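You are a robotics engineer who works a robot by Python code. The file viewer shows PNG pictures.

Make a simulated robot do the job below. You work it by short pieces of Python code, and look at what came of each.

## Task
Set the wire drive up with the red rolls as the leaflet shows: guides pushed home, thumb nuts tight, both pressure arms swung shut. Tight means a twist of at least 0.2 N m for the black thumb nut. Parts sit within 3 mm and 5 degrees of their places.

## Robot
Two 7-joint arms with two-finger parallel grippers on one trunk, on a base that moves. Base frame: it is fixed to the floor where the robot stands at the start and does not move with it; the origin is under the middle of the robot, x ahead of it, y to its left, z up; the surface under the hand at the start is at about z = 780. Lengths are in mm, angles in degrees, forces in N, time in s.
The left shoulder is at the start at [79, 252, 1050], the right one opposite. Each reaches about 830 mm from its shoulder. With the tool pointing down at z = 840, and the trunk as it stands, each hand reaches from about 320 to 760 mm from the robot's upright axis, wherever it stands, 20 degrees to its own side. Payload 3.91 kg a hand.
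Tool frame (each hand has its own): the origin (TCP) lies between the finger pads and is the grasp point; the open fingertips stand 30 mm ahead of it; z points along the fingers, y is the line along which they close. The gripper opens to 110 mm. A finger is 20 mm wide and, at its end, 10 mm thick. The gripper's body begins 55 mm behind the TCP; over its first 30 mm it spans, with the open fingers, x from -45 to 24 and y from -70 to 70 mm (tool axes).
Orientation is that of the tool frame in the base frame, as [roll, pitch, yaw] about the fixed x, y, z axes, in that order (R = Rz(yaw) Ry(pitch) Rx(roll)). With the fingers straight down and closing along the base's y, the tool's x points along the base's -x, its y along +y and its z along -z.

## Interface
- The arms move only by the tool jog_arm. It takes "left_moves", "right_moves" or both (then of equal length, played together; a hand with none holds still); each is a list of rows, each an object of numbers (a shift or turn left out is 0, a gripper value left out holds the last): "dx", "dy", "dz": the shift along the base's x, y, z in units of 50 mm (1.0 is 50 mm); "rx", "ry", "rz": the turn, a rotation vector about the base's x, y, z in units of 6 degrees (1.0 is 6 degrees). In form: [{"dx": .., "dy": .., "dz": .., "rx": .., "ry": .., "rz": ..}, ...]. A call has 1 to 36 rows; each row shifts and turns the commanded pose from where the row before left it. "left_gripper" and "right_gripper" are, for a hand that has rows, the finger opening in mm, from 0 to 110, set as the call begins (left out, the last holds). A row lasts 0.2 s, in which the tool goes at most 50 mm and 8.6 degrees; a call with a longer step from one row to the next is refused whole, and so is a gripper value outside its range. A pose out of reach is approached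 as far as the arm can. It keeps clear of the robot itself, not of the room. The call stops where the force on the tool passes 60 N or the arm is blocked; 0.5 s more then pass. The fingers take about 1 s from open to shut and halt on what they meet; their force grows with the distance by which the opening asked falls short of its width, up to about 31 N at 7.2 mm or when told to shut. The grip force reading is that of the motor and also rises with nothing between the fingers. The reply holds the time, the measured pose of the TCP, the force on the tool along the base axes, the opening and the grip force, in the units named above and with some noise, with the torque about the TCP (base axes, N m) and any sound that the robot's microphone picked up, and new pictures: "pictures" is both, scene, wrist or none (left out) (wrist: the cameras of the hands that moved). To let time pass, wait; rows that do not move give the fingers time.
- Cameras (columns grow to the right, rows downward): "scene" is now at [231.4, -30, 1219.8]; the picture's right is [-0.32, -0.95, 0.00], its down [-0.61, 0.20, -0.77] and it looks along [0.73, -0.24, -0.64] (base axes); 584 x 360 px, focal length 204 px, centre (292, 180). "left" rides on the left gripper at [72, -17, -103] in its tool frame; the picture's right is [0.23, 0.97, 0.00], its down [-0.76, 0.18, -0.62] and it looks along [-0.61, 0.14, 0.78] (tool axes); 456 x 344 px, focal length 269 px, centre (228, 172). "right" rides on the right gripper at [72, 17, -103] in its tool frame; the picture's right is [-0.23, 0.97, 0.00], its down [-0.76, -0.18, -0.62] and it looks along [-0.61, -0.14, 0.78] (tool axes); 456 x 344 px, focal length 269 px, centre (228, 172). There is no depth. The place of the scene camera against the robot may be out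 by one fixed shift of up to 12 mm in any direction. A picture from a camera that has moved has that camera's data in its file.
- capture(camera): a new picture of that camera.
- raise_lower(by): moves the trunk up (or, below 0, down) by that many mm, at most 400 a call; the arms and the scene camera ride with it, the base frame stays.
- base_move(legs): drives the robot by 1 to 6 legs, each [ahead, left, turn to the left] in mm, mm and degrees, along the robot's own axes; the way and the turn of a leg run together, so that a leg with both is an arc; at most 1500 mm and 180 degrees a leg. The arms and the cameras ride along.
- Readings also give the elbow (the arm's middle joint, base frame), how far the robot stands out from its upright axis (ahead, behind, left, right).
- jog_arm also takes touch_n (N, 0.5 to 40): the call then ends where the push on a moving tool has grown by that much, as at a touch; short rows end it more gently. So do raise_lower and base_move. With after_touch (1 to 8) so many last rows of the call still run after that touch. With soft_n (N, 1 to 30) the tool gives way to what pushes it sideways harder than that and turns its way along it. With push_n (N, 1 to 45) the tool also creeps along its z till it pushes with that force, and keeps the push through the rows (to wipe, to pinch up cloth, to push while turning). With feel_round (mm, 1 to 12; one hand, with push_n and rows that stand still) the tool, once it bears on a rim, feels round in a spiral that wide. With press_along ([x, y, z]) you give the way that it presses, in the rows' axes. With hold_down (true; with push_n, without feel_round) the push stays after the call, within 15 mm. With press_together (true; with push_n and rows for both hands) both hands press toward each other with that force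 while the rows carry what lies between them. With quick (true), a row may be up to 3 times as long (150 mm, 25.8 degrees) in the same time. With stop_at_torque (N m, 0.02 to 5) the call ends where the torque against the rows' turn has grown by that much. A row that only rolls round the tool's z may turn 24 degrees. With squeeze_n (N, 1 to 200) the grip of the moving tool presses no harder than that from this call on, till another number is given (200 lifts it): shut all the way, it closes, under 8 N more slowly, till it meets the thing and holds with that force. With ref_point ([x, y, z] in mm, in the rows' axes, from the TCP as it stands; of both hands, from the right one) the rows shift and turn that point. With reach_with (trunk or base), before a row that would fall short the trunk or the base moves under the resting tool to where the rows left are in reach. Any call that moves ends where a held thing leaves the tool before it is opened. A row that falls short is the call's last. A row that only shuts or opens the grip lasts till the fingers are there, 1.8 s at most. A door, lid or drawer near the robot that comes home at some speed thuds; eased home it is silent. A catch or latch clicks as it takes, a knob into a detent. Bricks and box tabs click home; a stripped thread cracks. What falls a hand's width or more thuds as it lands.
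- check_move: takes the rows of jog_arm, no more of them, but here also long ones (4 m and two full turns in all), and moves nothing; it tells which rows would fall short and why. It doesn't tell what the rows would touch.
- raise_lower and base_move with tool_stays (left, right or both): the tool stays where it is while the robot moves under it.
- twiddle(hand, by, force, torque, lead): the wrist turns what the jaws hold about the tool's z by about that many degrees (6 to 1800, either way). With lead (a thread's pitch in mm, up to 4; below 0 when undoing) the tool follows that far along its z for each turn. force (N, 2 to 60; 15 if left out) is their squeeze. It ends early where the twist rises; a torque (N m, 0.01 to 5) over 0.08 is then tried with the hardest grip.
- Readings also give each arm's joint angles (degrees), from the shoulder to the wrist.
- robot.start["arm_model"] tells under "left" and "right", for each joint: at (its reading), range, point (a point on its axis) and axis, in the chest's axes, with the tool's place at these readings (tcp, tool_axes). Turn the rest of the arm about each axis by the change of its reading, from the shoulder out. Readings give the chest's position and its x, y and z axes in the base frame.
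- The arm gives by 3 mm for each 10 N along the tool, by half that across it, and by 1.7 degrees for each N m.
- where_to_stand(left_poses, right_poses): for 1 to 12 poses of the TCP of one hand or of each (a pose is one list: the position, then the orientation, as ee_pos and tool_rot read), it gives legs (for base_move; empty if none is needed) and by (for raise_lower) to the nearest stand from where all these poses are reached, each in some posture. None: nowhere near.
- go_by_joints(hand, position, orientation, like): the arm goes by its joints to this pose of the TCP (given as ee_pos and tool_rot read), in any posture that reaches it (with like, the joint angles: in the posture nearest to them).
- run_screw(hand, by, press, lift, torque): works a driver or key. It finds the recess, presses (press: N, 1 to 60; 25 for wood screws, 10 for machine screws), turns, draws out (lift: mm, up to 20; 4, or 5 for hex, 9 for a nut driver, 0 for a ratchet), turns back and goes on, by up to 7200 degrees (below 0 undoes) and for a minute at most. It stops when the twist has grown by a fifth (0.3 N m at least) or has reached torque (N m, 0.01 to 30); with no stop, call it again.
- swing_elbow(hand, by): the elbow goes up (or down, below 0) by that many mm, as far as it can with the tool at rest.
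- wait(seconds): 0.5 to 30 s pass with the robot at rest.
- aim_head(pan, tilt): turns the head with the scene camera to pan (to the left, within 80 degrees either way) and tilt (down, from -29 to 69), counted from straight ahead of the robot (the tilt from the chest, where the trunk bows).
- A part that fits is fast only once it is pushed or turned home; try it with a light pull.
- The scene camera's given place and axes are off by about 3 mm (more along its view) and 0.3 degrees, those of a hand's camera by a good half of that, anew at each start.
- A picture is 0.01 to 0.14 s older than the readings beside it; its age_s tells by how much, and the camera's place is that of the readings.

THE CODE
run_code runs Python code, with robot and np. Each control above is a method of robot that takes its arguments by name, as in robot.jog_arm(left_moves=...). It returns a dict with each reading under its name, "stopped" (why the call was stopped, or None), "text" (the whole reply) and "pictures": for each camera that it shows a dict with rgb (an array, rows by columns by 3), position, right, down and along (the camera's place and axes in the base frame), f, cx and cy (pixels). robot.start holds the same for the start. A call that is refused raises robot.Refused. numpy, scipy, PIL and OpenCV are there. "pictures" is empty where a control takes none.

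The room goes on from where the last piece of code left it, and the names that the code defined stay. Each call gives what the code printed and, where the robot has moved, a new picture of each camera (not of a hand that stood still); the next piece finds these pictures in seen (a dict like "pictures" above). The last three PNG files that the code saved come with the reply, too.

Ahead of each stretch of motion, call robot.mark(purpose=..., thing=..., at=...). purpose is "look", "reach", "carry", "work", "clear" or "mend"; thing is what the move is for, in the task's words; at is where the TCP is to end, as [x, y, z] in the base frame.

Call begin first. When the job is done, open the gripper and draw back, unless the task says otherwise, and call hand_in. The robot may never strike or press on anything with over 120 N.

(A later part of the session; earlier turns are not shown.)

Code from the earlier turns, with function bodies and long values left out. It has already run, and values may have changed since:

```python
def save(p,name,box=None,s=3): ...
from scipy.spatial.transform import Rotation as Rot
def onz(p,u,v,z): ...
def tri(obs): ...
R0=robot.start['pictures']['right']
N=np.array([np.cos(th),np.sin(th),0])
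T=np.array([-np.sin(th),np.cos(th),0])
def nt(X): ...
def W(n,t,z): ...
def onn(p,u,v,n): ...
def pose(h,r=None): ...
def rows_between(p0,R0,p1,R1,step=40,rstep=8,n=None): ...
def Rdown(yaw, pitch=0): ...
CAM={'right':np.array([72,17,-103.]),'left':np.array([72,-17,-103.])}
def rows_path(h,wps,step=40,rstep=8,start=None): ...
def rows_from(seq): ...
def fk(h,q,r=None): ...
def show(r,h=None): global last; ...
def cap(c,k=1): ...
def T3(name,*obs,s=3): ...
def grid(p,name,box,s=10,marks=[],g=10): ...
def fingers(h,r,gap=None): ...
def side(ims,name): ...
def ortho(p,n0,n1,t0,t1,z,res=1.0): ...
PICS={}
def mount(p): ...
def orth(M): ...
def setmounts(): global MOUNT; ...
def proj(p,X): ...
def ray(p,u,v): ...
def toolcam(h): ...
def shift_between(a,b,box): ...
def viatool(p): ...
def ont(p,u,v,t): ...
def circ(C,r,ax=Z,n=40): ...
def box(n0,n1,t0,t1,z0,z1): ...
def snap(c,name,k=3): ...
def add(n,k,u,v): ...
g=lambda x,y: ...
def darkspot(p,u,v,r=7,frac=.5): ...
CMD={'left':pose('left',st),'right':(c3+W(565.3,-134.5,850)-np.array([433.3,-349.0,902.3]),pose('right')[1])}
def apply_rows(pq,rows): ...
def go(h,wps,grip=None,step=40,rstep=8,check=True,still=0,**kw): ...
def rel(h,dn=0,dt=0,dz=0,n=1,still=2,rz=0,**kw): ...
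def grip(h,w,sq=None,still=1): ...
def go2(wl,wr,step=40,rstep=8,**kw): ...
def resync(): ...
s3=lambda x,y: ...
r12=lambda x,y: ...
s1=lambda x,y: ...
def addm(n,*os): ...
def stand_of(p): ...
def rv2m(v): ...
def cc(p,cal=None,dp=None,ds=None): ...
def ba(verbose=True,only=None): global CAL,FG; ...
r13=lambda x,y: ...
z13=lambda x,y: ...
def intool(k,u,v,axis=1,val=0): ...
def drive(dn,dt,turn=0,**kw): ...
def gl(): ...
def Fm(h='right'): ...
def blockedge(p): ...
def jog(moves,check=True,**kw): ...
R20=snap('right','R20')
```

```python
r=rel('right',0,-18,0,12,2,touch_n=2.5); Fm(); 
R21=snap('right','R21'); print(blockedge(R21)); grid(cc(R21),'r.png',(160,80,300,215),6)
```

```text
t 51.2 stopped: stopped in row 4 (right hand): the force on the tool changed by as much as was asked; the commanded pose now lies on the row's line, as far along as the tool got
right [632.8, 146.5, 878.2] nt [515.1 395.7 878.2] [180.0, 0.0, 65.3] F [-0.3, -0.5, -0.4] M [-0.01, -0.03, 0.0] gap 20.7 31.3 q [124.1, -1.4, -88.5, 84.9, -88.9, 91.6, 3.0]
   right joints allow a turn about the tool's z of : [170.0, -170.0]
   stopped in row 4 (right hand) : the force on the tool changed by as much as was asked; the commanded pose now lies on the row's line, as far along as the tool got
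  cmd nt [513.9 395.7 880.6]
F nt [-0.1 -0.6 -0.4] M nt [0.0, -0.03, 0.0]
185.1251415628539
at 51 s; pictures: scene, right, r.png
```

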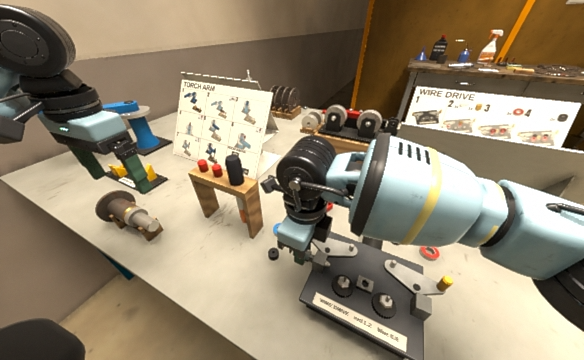

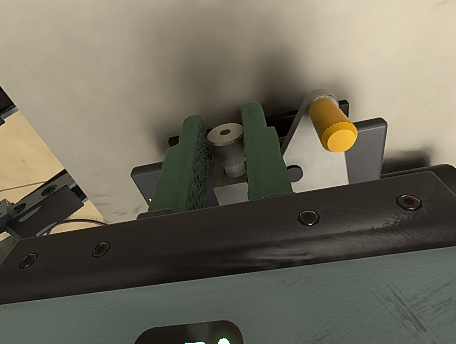

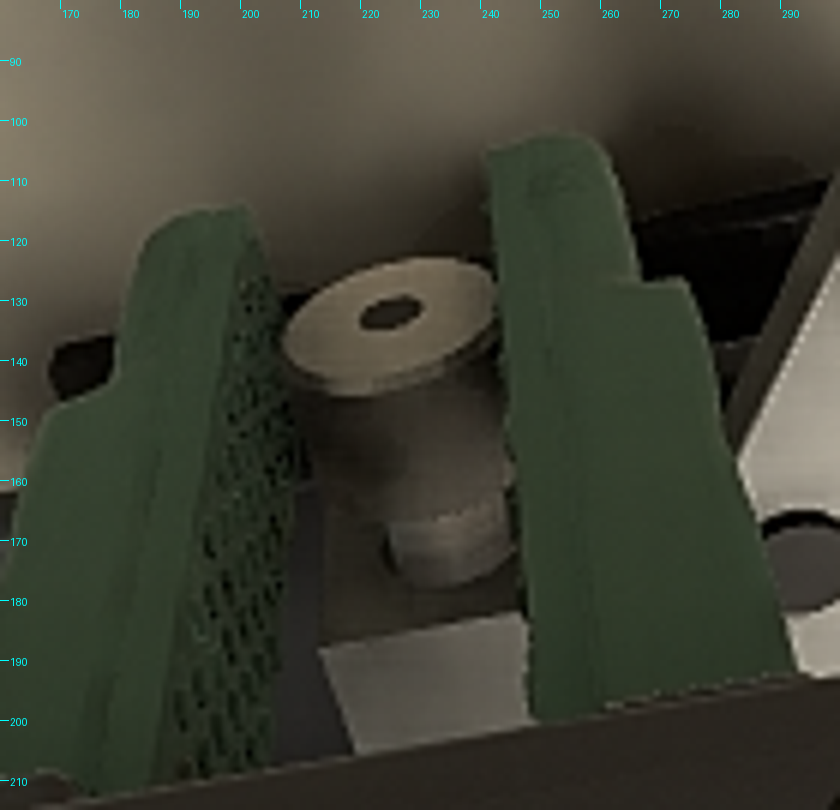

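```python
rel('right',0,-7,0,3,2); Fm(); print(blockedge(cap('right',2)))
rel('right',0,-4,0,2,2); Fm(); print(blockedge(cap('right',2)))
```

```text
t 52.2 stopped: None
right [628.8, 140.7, 878.2] nt [513.8 388.8 878.2] [180.0, 0.0, 65.3] F [0.5, 0.8, 2.6] M [-0.02, 0.02, 0.01] gap 20.7 31.3 q [124.1, -0.2, -88.5, 86.3, -88.9, 91.6, 3.3]
   left_mean force : [0.14, 0.58, -0.01]
   right_mean force : [-0.5, 1.47, 2.51]
   right joints allow a turn about the tool's z of : [170.0, -170.0]
  cmd nt [513.9 388.7 880.6]
F nt [-1.1  1.1  2.5] M nt [-0.03, 0.01, 0.01]
175.6761947297901
t 53.1 stopped: None
right [627.4, 136.0, 879.3] nt [514.5 383.9 879.3] [180.0, -0.1, 65.3] F [-0.7, 3.2, 1.5] M [0.03, 0.02, -0.03] gap 20.7 30.6 q [124.0, 0.5, -88.4, 87.1, -88.9, 91.5, 3.3]
   left_mean force : [0.3, 0.52, -0.18]
   right_mean force : [-0.95, 2.13, 2.11]
   right joints allow a turn about the tool's z of : [170.0, -170.0]
  cmd nt [513.9 384.7 880.6]
F nt [-1.7  1.5  2.1] M nt [0.02, 0.03, -0.03]
169.96751968503938
at 53 s; pictures: scene, right
```

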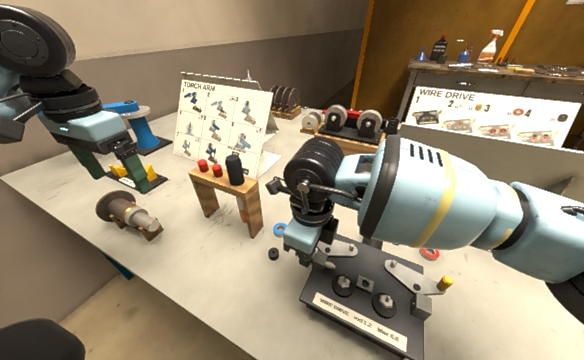

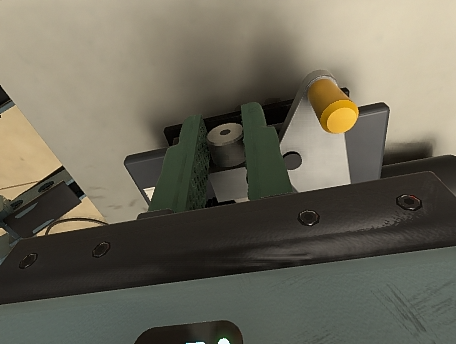

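```python
Q=Rdown(-114.5)
go('right',[(W(513.7,372.5,881),Rot.from_rotvec(-1.8*N,degrees=True)*Q)],step=2.5,still=3,check=False); Fm(); print(blockedge(cap('right',2)))
go('right',[(W(513.7,387.2,880.8),Q)],step=3,still=3,check=False); Fm(); 
R22=snap('right','R22'); print(blockedge(R22)); grid(cc(R22),'r.png',(160,80,300,215),6)
```

```text
t 54.8 stopped: None
right [627.0, 135.8, 879.2] nt [514.2 383.6 879.2] [179.8, -0.1, 65.9] F [16.7, 26.2, -5.1] M [0.63, -0.39, 0.02] gap 20.7 30.6 q [124.2, 1.3, -88.4, 88.5, -89.0, 91.4, 3.5]
   left_mean force : [-0.27, -0.45, 0.13]
   right_mean force : [17.11, 25.65, -4.57]
   right joints allow a turn about the tool's z of : [170.0, -170.0]
  cmd nt [513.7 372.5 881. ]
F nt [ 4.9 30.4 -4.6] M nt [0.74, -0.09, 0.02]
167.29124365482232
t 56.5 stopped: None
right [627.8, 139.1, 879.1] nt [513.6 386.9 879.1] [-179.9, 0.2, 65.5] F [-0.4, -0.2, -0.7] M [0.01, 0.03, 0.05] gap 20.7 31.0 q [124.1, -0.1, -88.5, 86.6, -88.8, 91.9, 3.3]
   left_mean force : [-0.28, -0.14, -0.12]
   right_mean force : [-0.3, 0.03, -0.02]
   right joints allow a turn about the tool's z of : [170.0, -170.0]
  cmd nt [513.7 387.2 880.8]
F nt [-0.3 -0.1 -0. ] M nt [-0.0, 0.03, 0.05]
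172.4772935080768
at 57 s; pictures: scene, r.png
```

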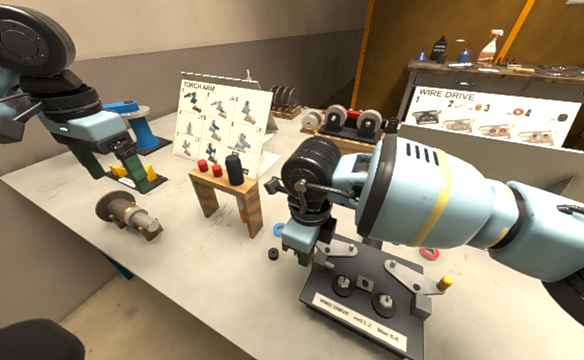

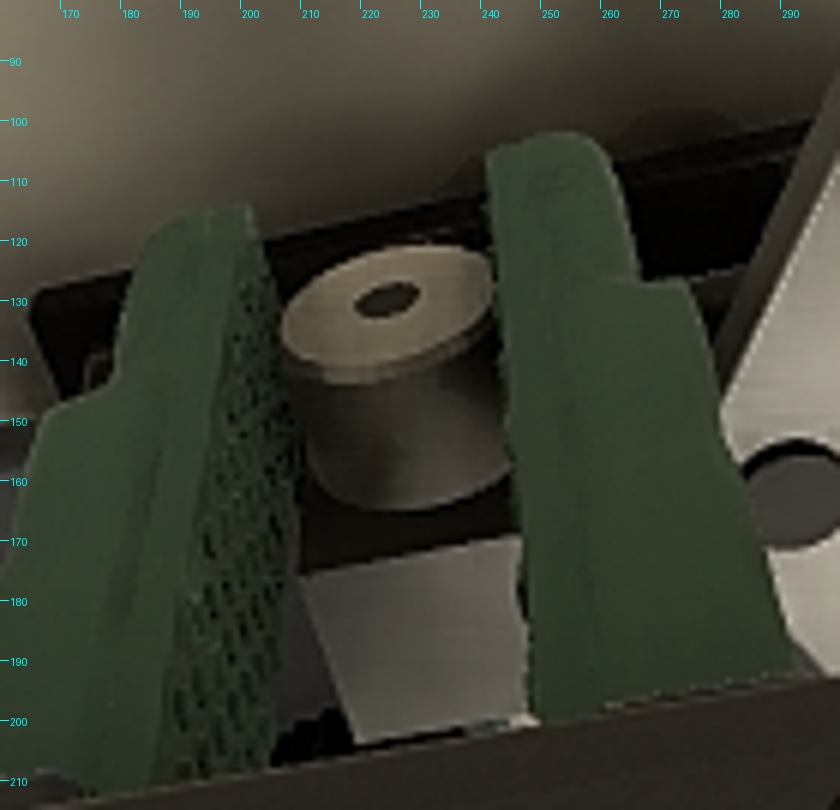

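```python
robot.mark(purpose='work',thing='inlet guide',at=W(513.7,383,880.5).tolist())
go('right',[(W(513.7,381.3,880.6),Q)],step=2,still=2,check=False); Fm(); print(blockedge(cap('right',2)))
robot.mark(purpose='clear',thing='inlet guide',at=W(513.7,383,925).tolist())
grip('right',30)
go('right',[(W(513.7,383,890),Q),(W(513.7,383,925),Q)],step=18)
R23=snap('right','R23')
GM=[circ(W(513.6,385,856),11,T),circ(W(513.6,369,856),11,T),circ(W(513.6,338,856),6,T),circ(W(513.6,326.5,856),2.5,T)]+box(500.5,526.8,347.4,369,869,869)
grid(cc(R23),'r.png',(160,70,300,215),8,GM)
```

```text
t 57.6 stopped: None
right [626.0, 136.7, 878.6] nt [512.9 384.  878.6] [180.0, -0.1, 65.5] F [3.6, 4.2, -0.1] M [0.1, -0.04, 0.06] gap 20.7 31.0 q [124.1, 0.8, -88.4, 87.8, -89.0, 91.6, 3.4]
   left_mean force : [0.46, -0.65, 0.06]
   right_mean force : [3.12, 3.21, -0.47]
   right joints allow a turn about the tool's z of : [170.0, -170.0]
  cmd nt [513.7 381.3 880.6]
F nt [ 1.5  4.2 -0.5] M nt [0.11, 0.01, 0.06]
167.2808302808303
t 58.6 stopped: None
right [625.9, 136.4, 878.6] nt [513.  383.7 878.6] [180.0, -0.1, 65.6] F [0.0, -0.3, 0.3] M [-0.01, -0.02, 0.0] gap 29.6 0.0 q [124.0, 0.8, -88.3, 87.7, -89.0, 91.7, 3.3]
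   left_mean force : [0.13, -0.07, -0.22]
   right_mean force : [0.27, 0.22, 0.19]
   right joints allow a turn about the tool's z of : [170.0, -170.0]
  cmd nt [513.7 381.3 880.6]
t 59.7 stopped: None
right [626.5, 137.0, 925.2] nt [513.3 384.5 925.2] [180.0, -0.1, 65.6] F [-0.5, 0.1, 0.2] M [0.0, -0.04, 0.01] gap 29.6 0.1 q [127.8, 0.3, -84.9, 86.4, -85.4, 95.3, 3.0]
   right joints allow a turn about the tool's z of : [170.0, -170.0]
  cmd nt [513.7 383.  925. ]
at 60 s; pictures: scene, right, r.png
```

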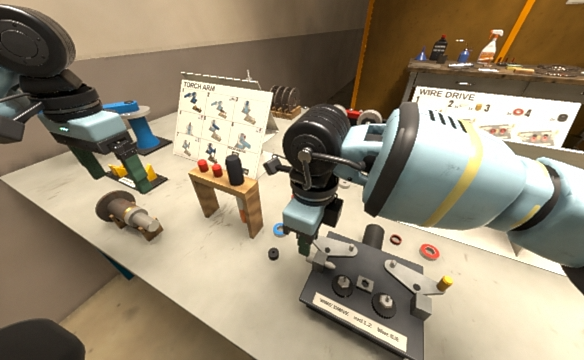

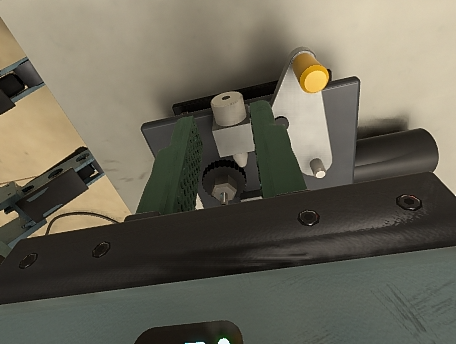

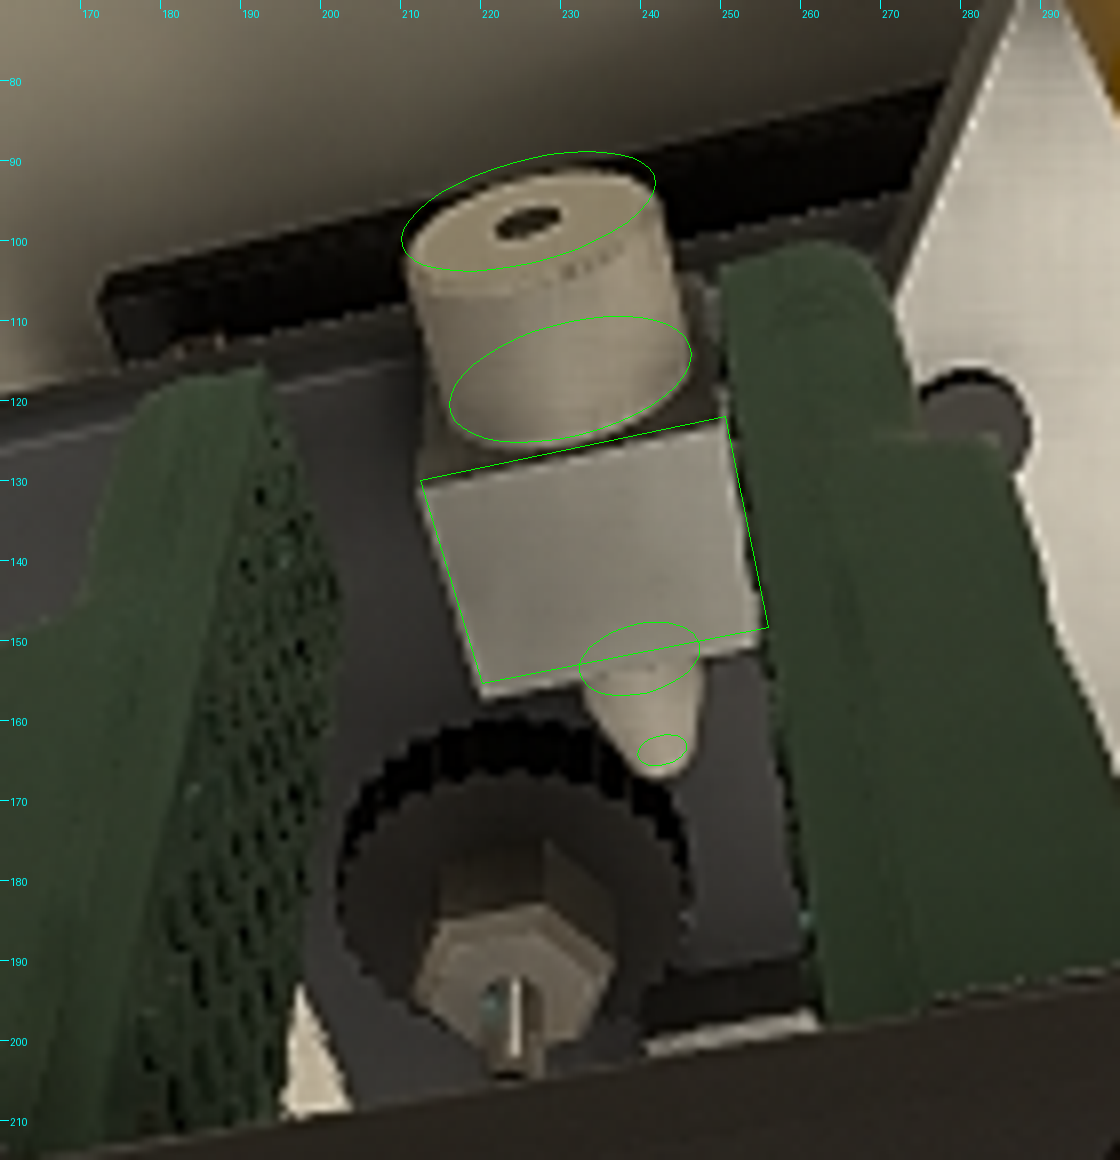

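```python
robot.mark(purpose='reach',thing='middle guide',at=W(480,24,885).tolist())
go('right',[(W(500,280,922),Q)],grip=50,step=35,still=1)
R24=snap('right','R24')
go('right',[(W(490,130,922),Q),(W(484,60,905),Q),(W(480,26,885),Q)],step=38,still=1)
R25=snap('right','R25'); S7=snap('scene','S7')
save(R24,'a.png',(0,0,456,240),4); save(R25,'b.png',(0,0,456,240),4); save(S7,'s.png')
```

```text
t 60.8 stopped: None
right [570.4, 45.1, 918.3] nt [500.3 277.6 918.3] [180.0, -0.1, 65.6] F [0.0, -0.5, 0.7] M [0.01, -0.02, 0.0] gap 50.3 0.0 q [126.2, 18.9, -83.8, 108.4, -84.8, 95.7, 6.3]
   right joints allow a turn about the tool's z of : [180.0, -170.0]
  cmd nt [500. 280. 922.]
t 63.0 stopped: None
right [449.6, -178.3, 887.1] nt [483.1  24.2 887.1] [180.0, -0.1, 65.6] F [-0.8, -0.3, 0.0] M [0.0, 0.02, -0.03] gap 50.3 0.0 q [119.4, 66.4, -81.3, 133.3, -87.2, 94.8, -16.6]
   right joints allow a turn about the tool's z of : [180.0, -150.0]
  cmd nt [480.  26. 885.]
at 63 s; pictures: scene, right, a.png, b.png, s.png
```

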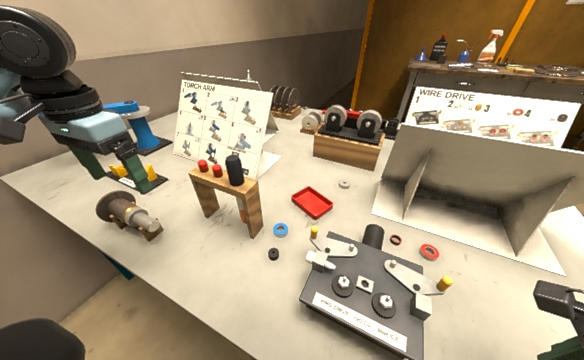

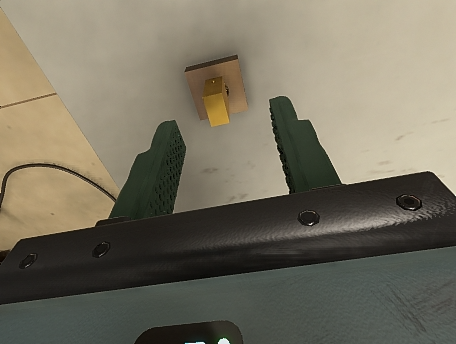

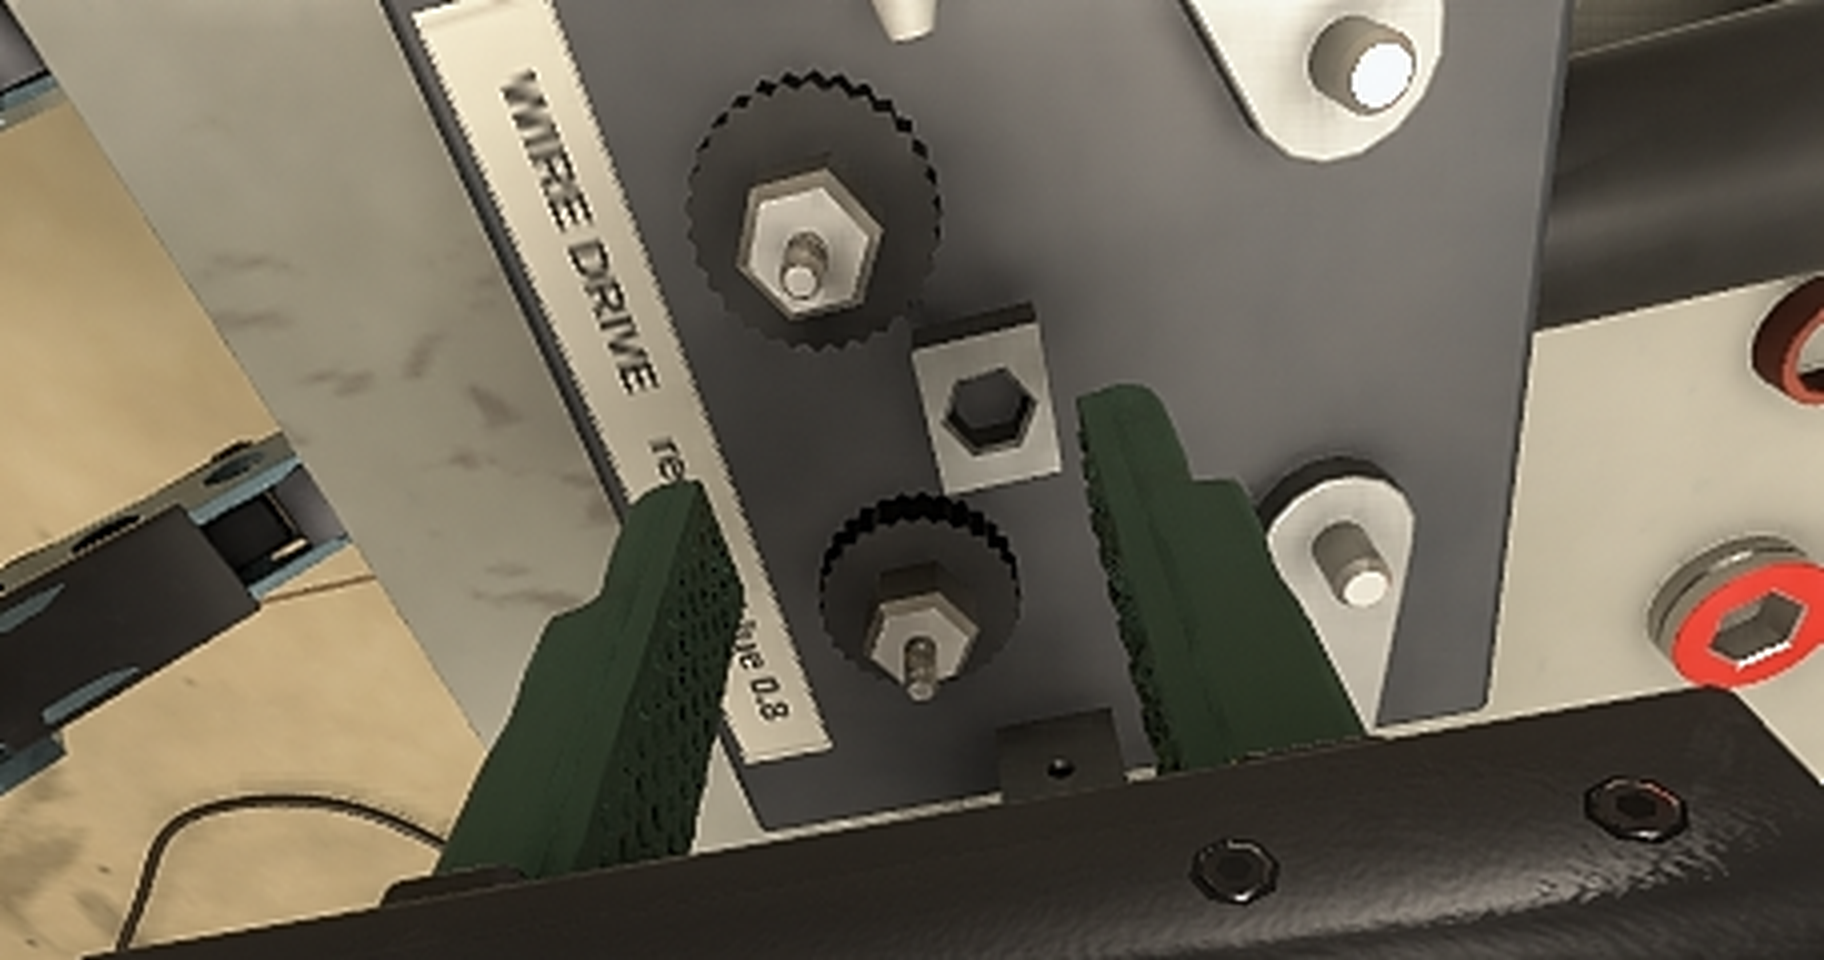

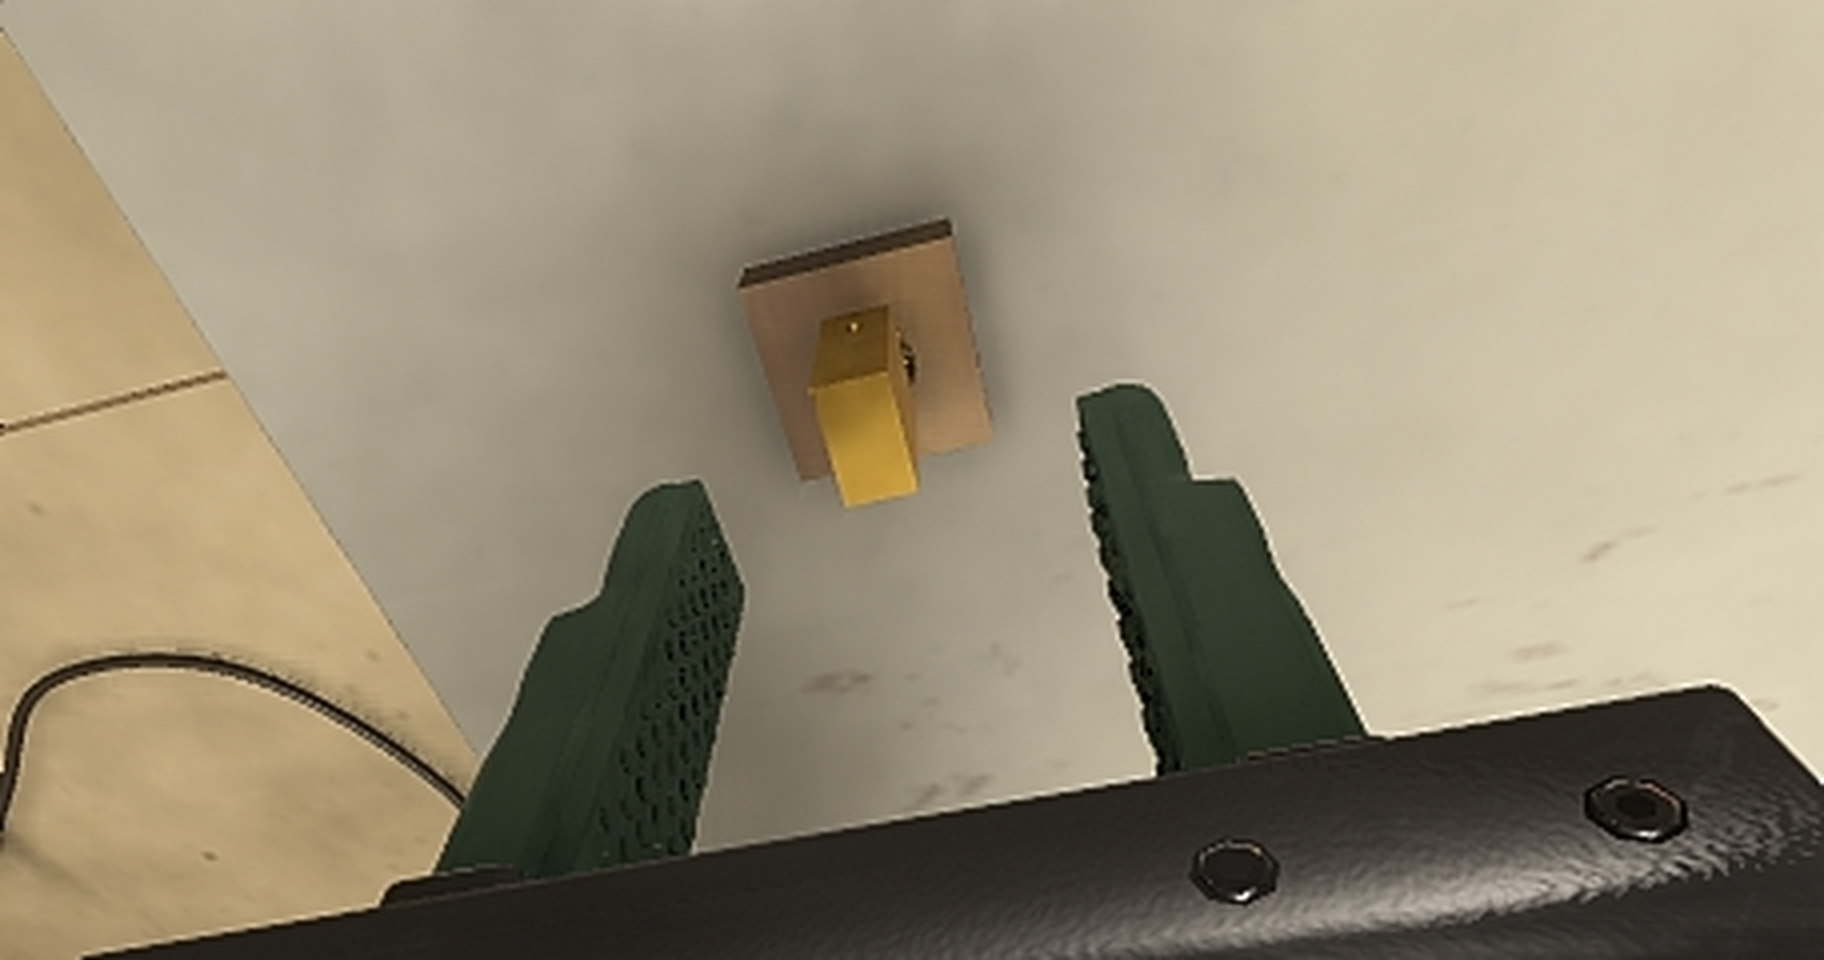

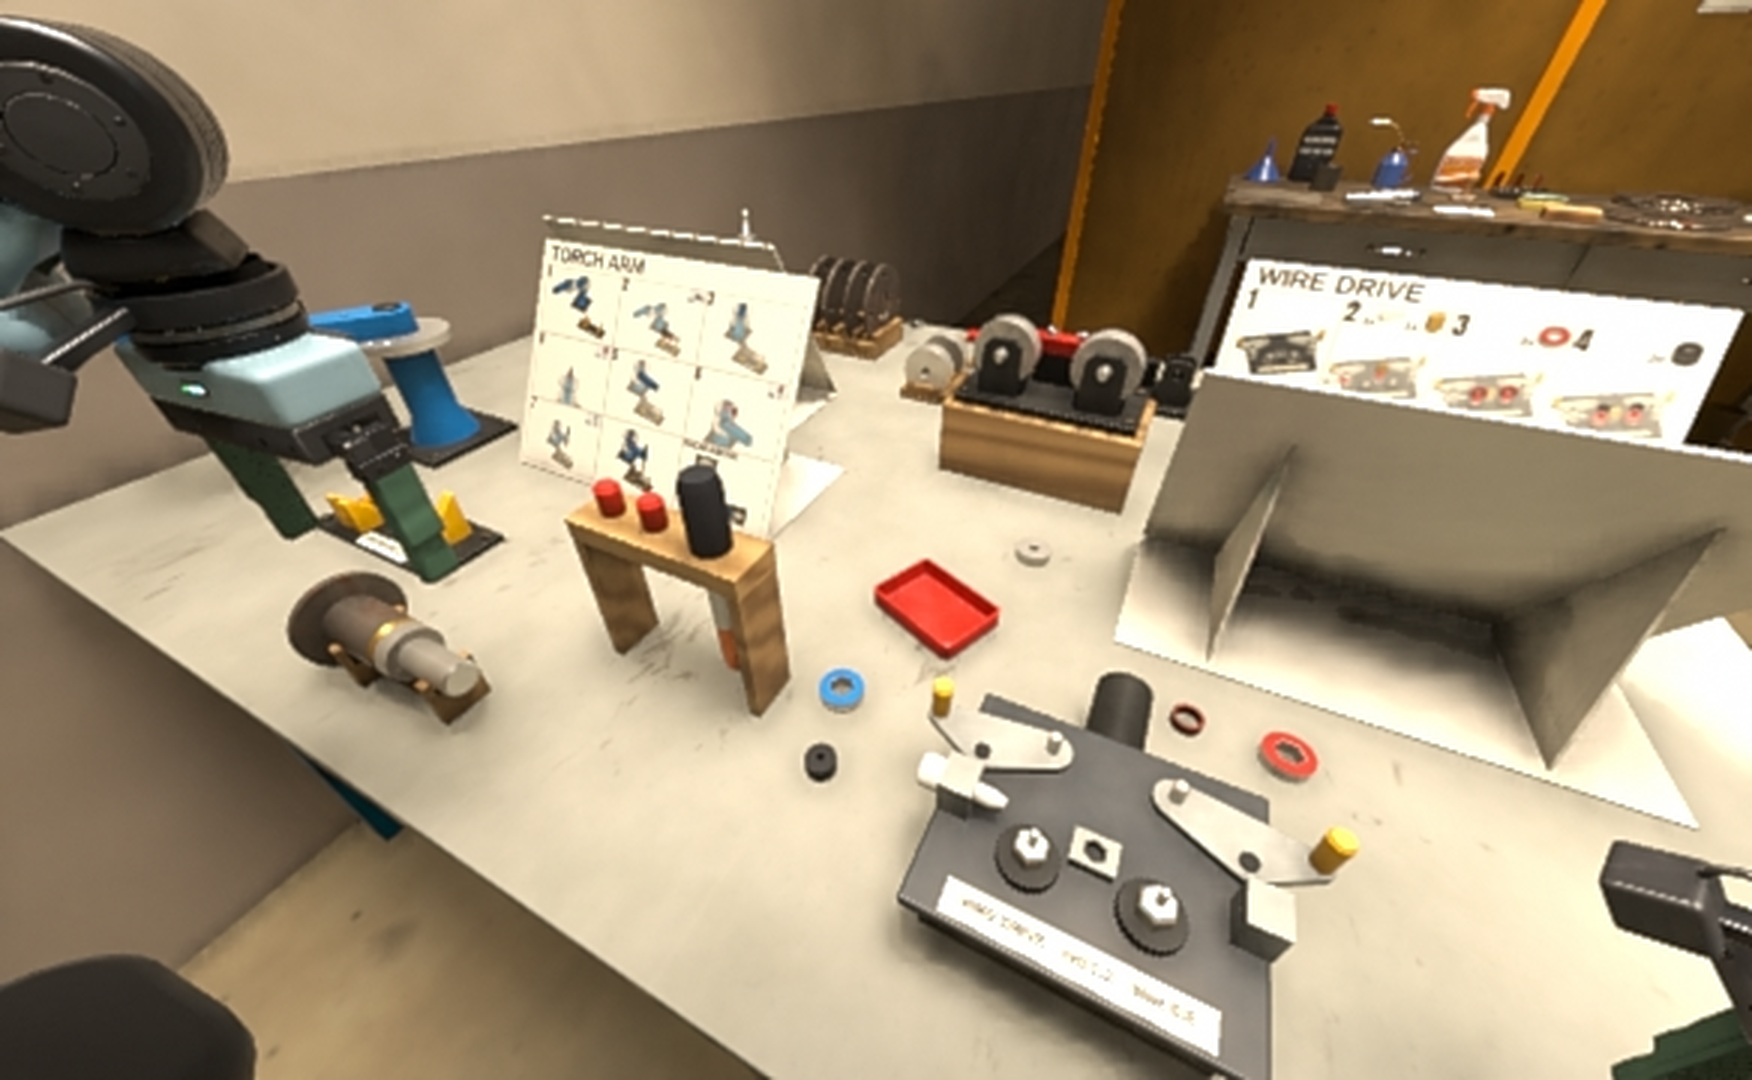

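```python
def fuse():
    global GOFF; GOFF={}
    for h in('left','right'):
        ps=[p for p in PICS.values() if p['cam']==h]
        ms=np.array([p['tool'][1].inv().apply(p['given']-p['tool'][0]) for p in ps]); GOFF[h]=ms.mean(0) if len(ps)>8 else CAM[h]
        for p in ps:
            P,Q=p['tool']; p['position']=.5*(P+Q.apply(CAM[h]))+.5*(p['given']+Q.apply(CAM[h]-GOFF[h]))
        if h=='right': fuse.sd=ms.std(0)
fuse(); print(GOFF,fuse.sd)
_snap=snap
def snap(c,name,k=3):
    p=_snap(c,name,k); p['name']=name; fuse(); return p
import inspect
r24=lambda x,y:('R24',x/4,y/4); r25=lambda x,y:('R25',x/4,y/4); s7=lambda x,y:('S7',x/3,y/3)
side([grid(R25,None,(178,48,254,134),10),grid(R0,None,(212,95,256,138),20)],'a.png')
grid(R24,'b.png',(165,10,275,180),9)
grid(S7,'c.png',(265,215,460,330),9)
```

```text
{'left': array([  72.,  -17., -103.]), 'right': array([  72.6,   17.6, -103.9])} [1.  0.8 0.9]
at 63 s; pictures: a.png, b.png, c.png
```

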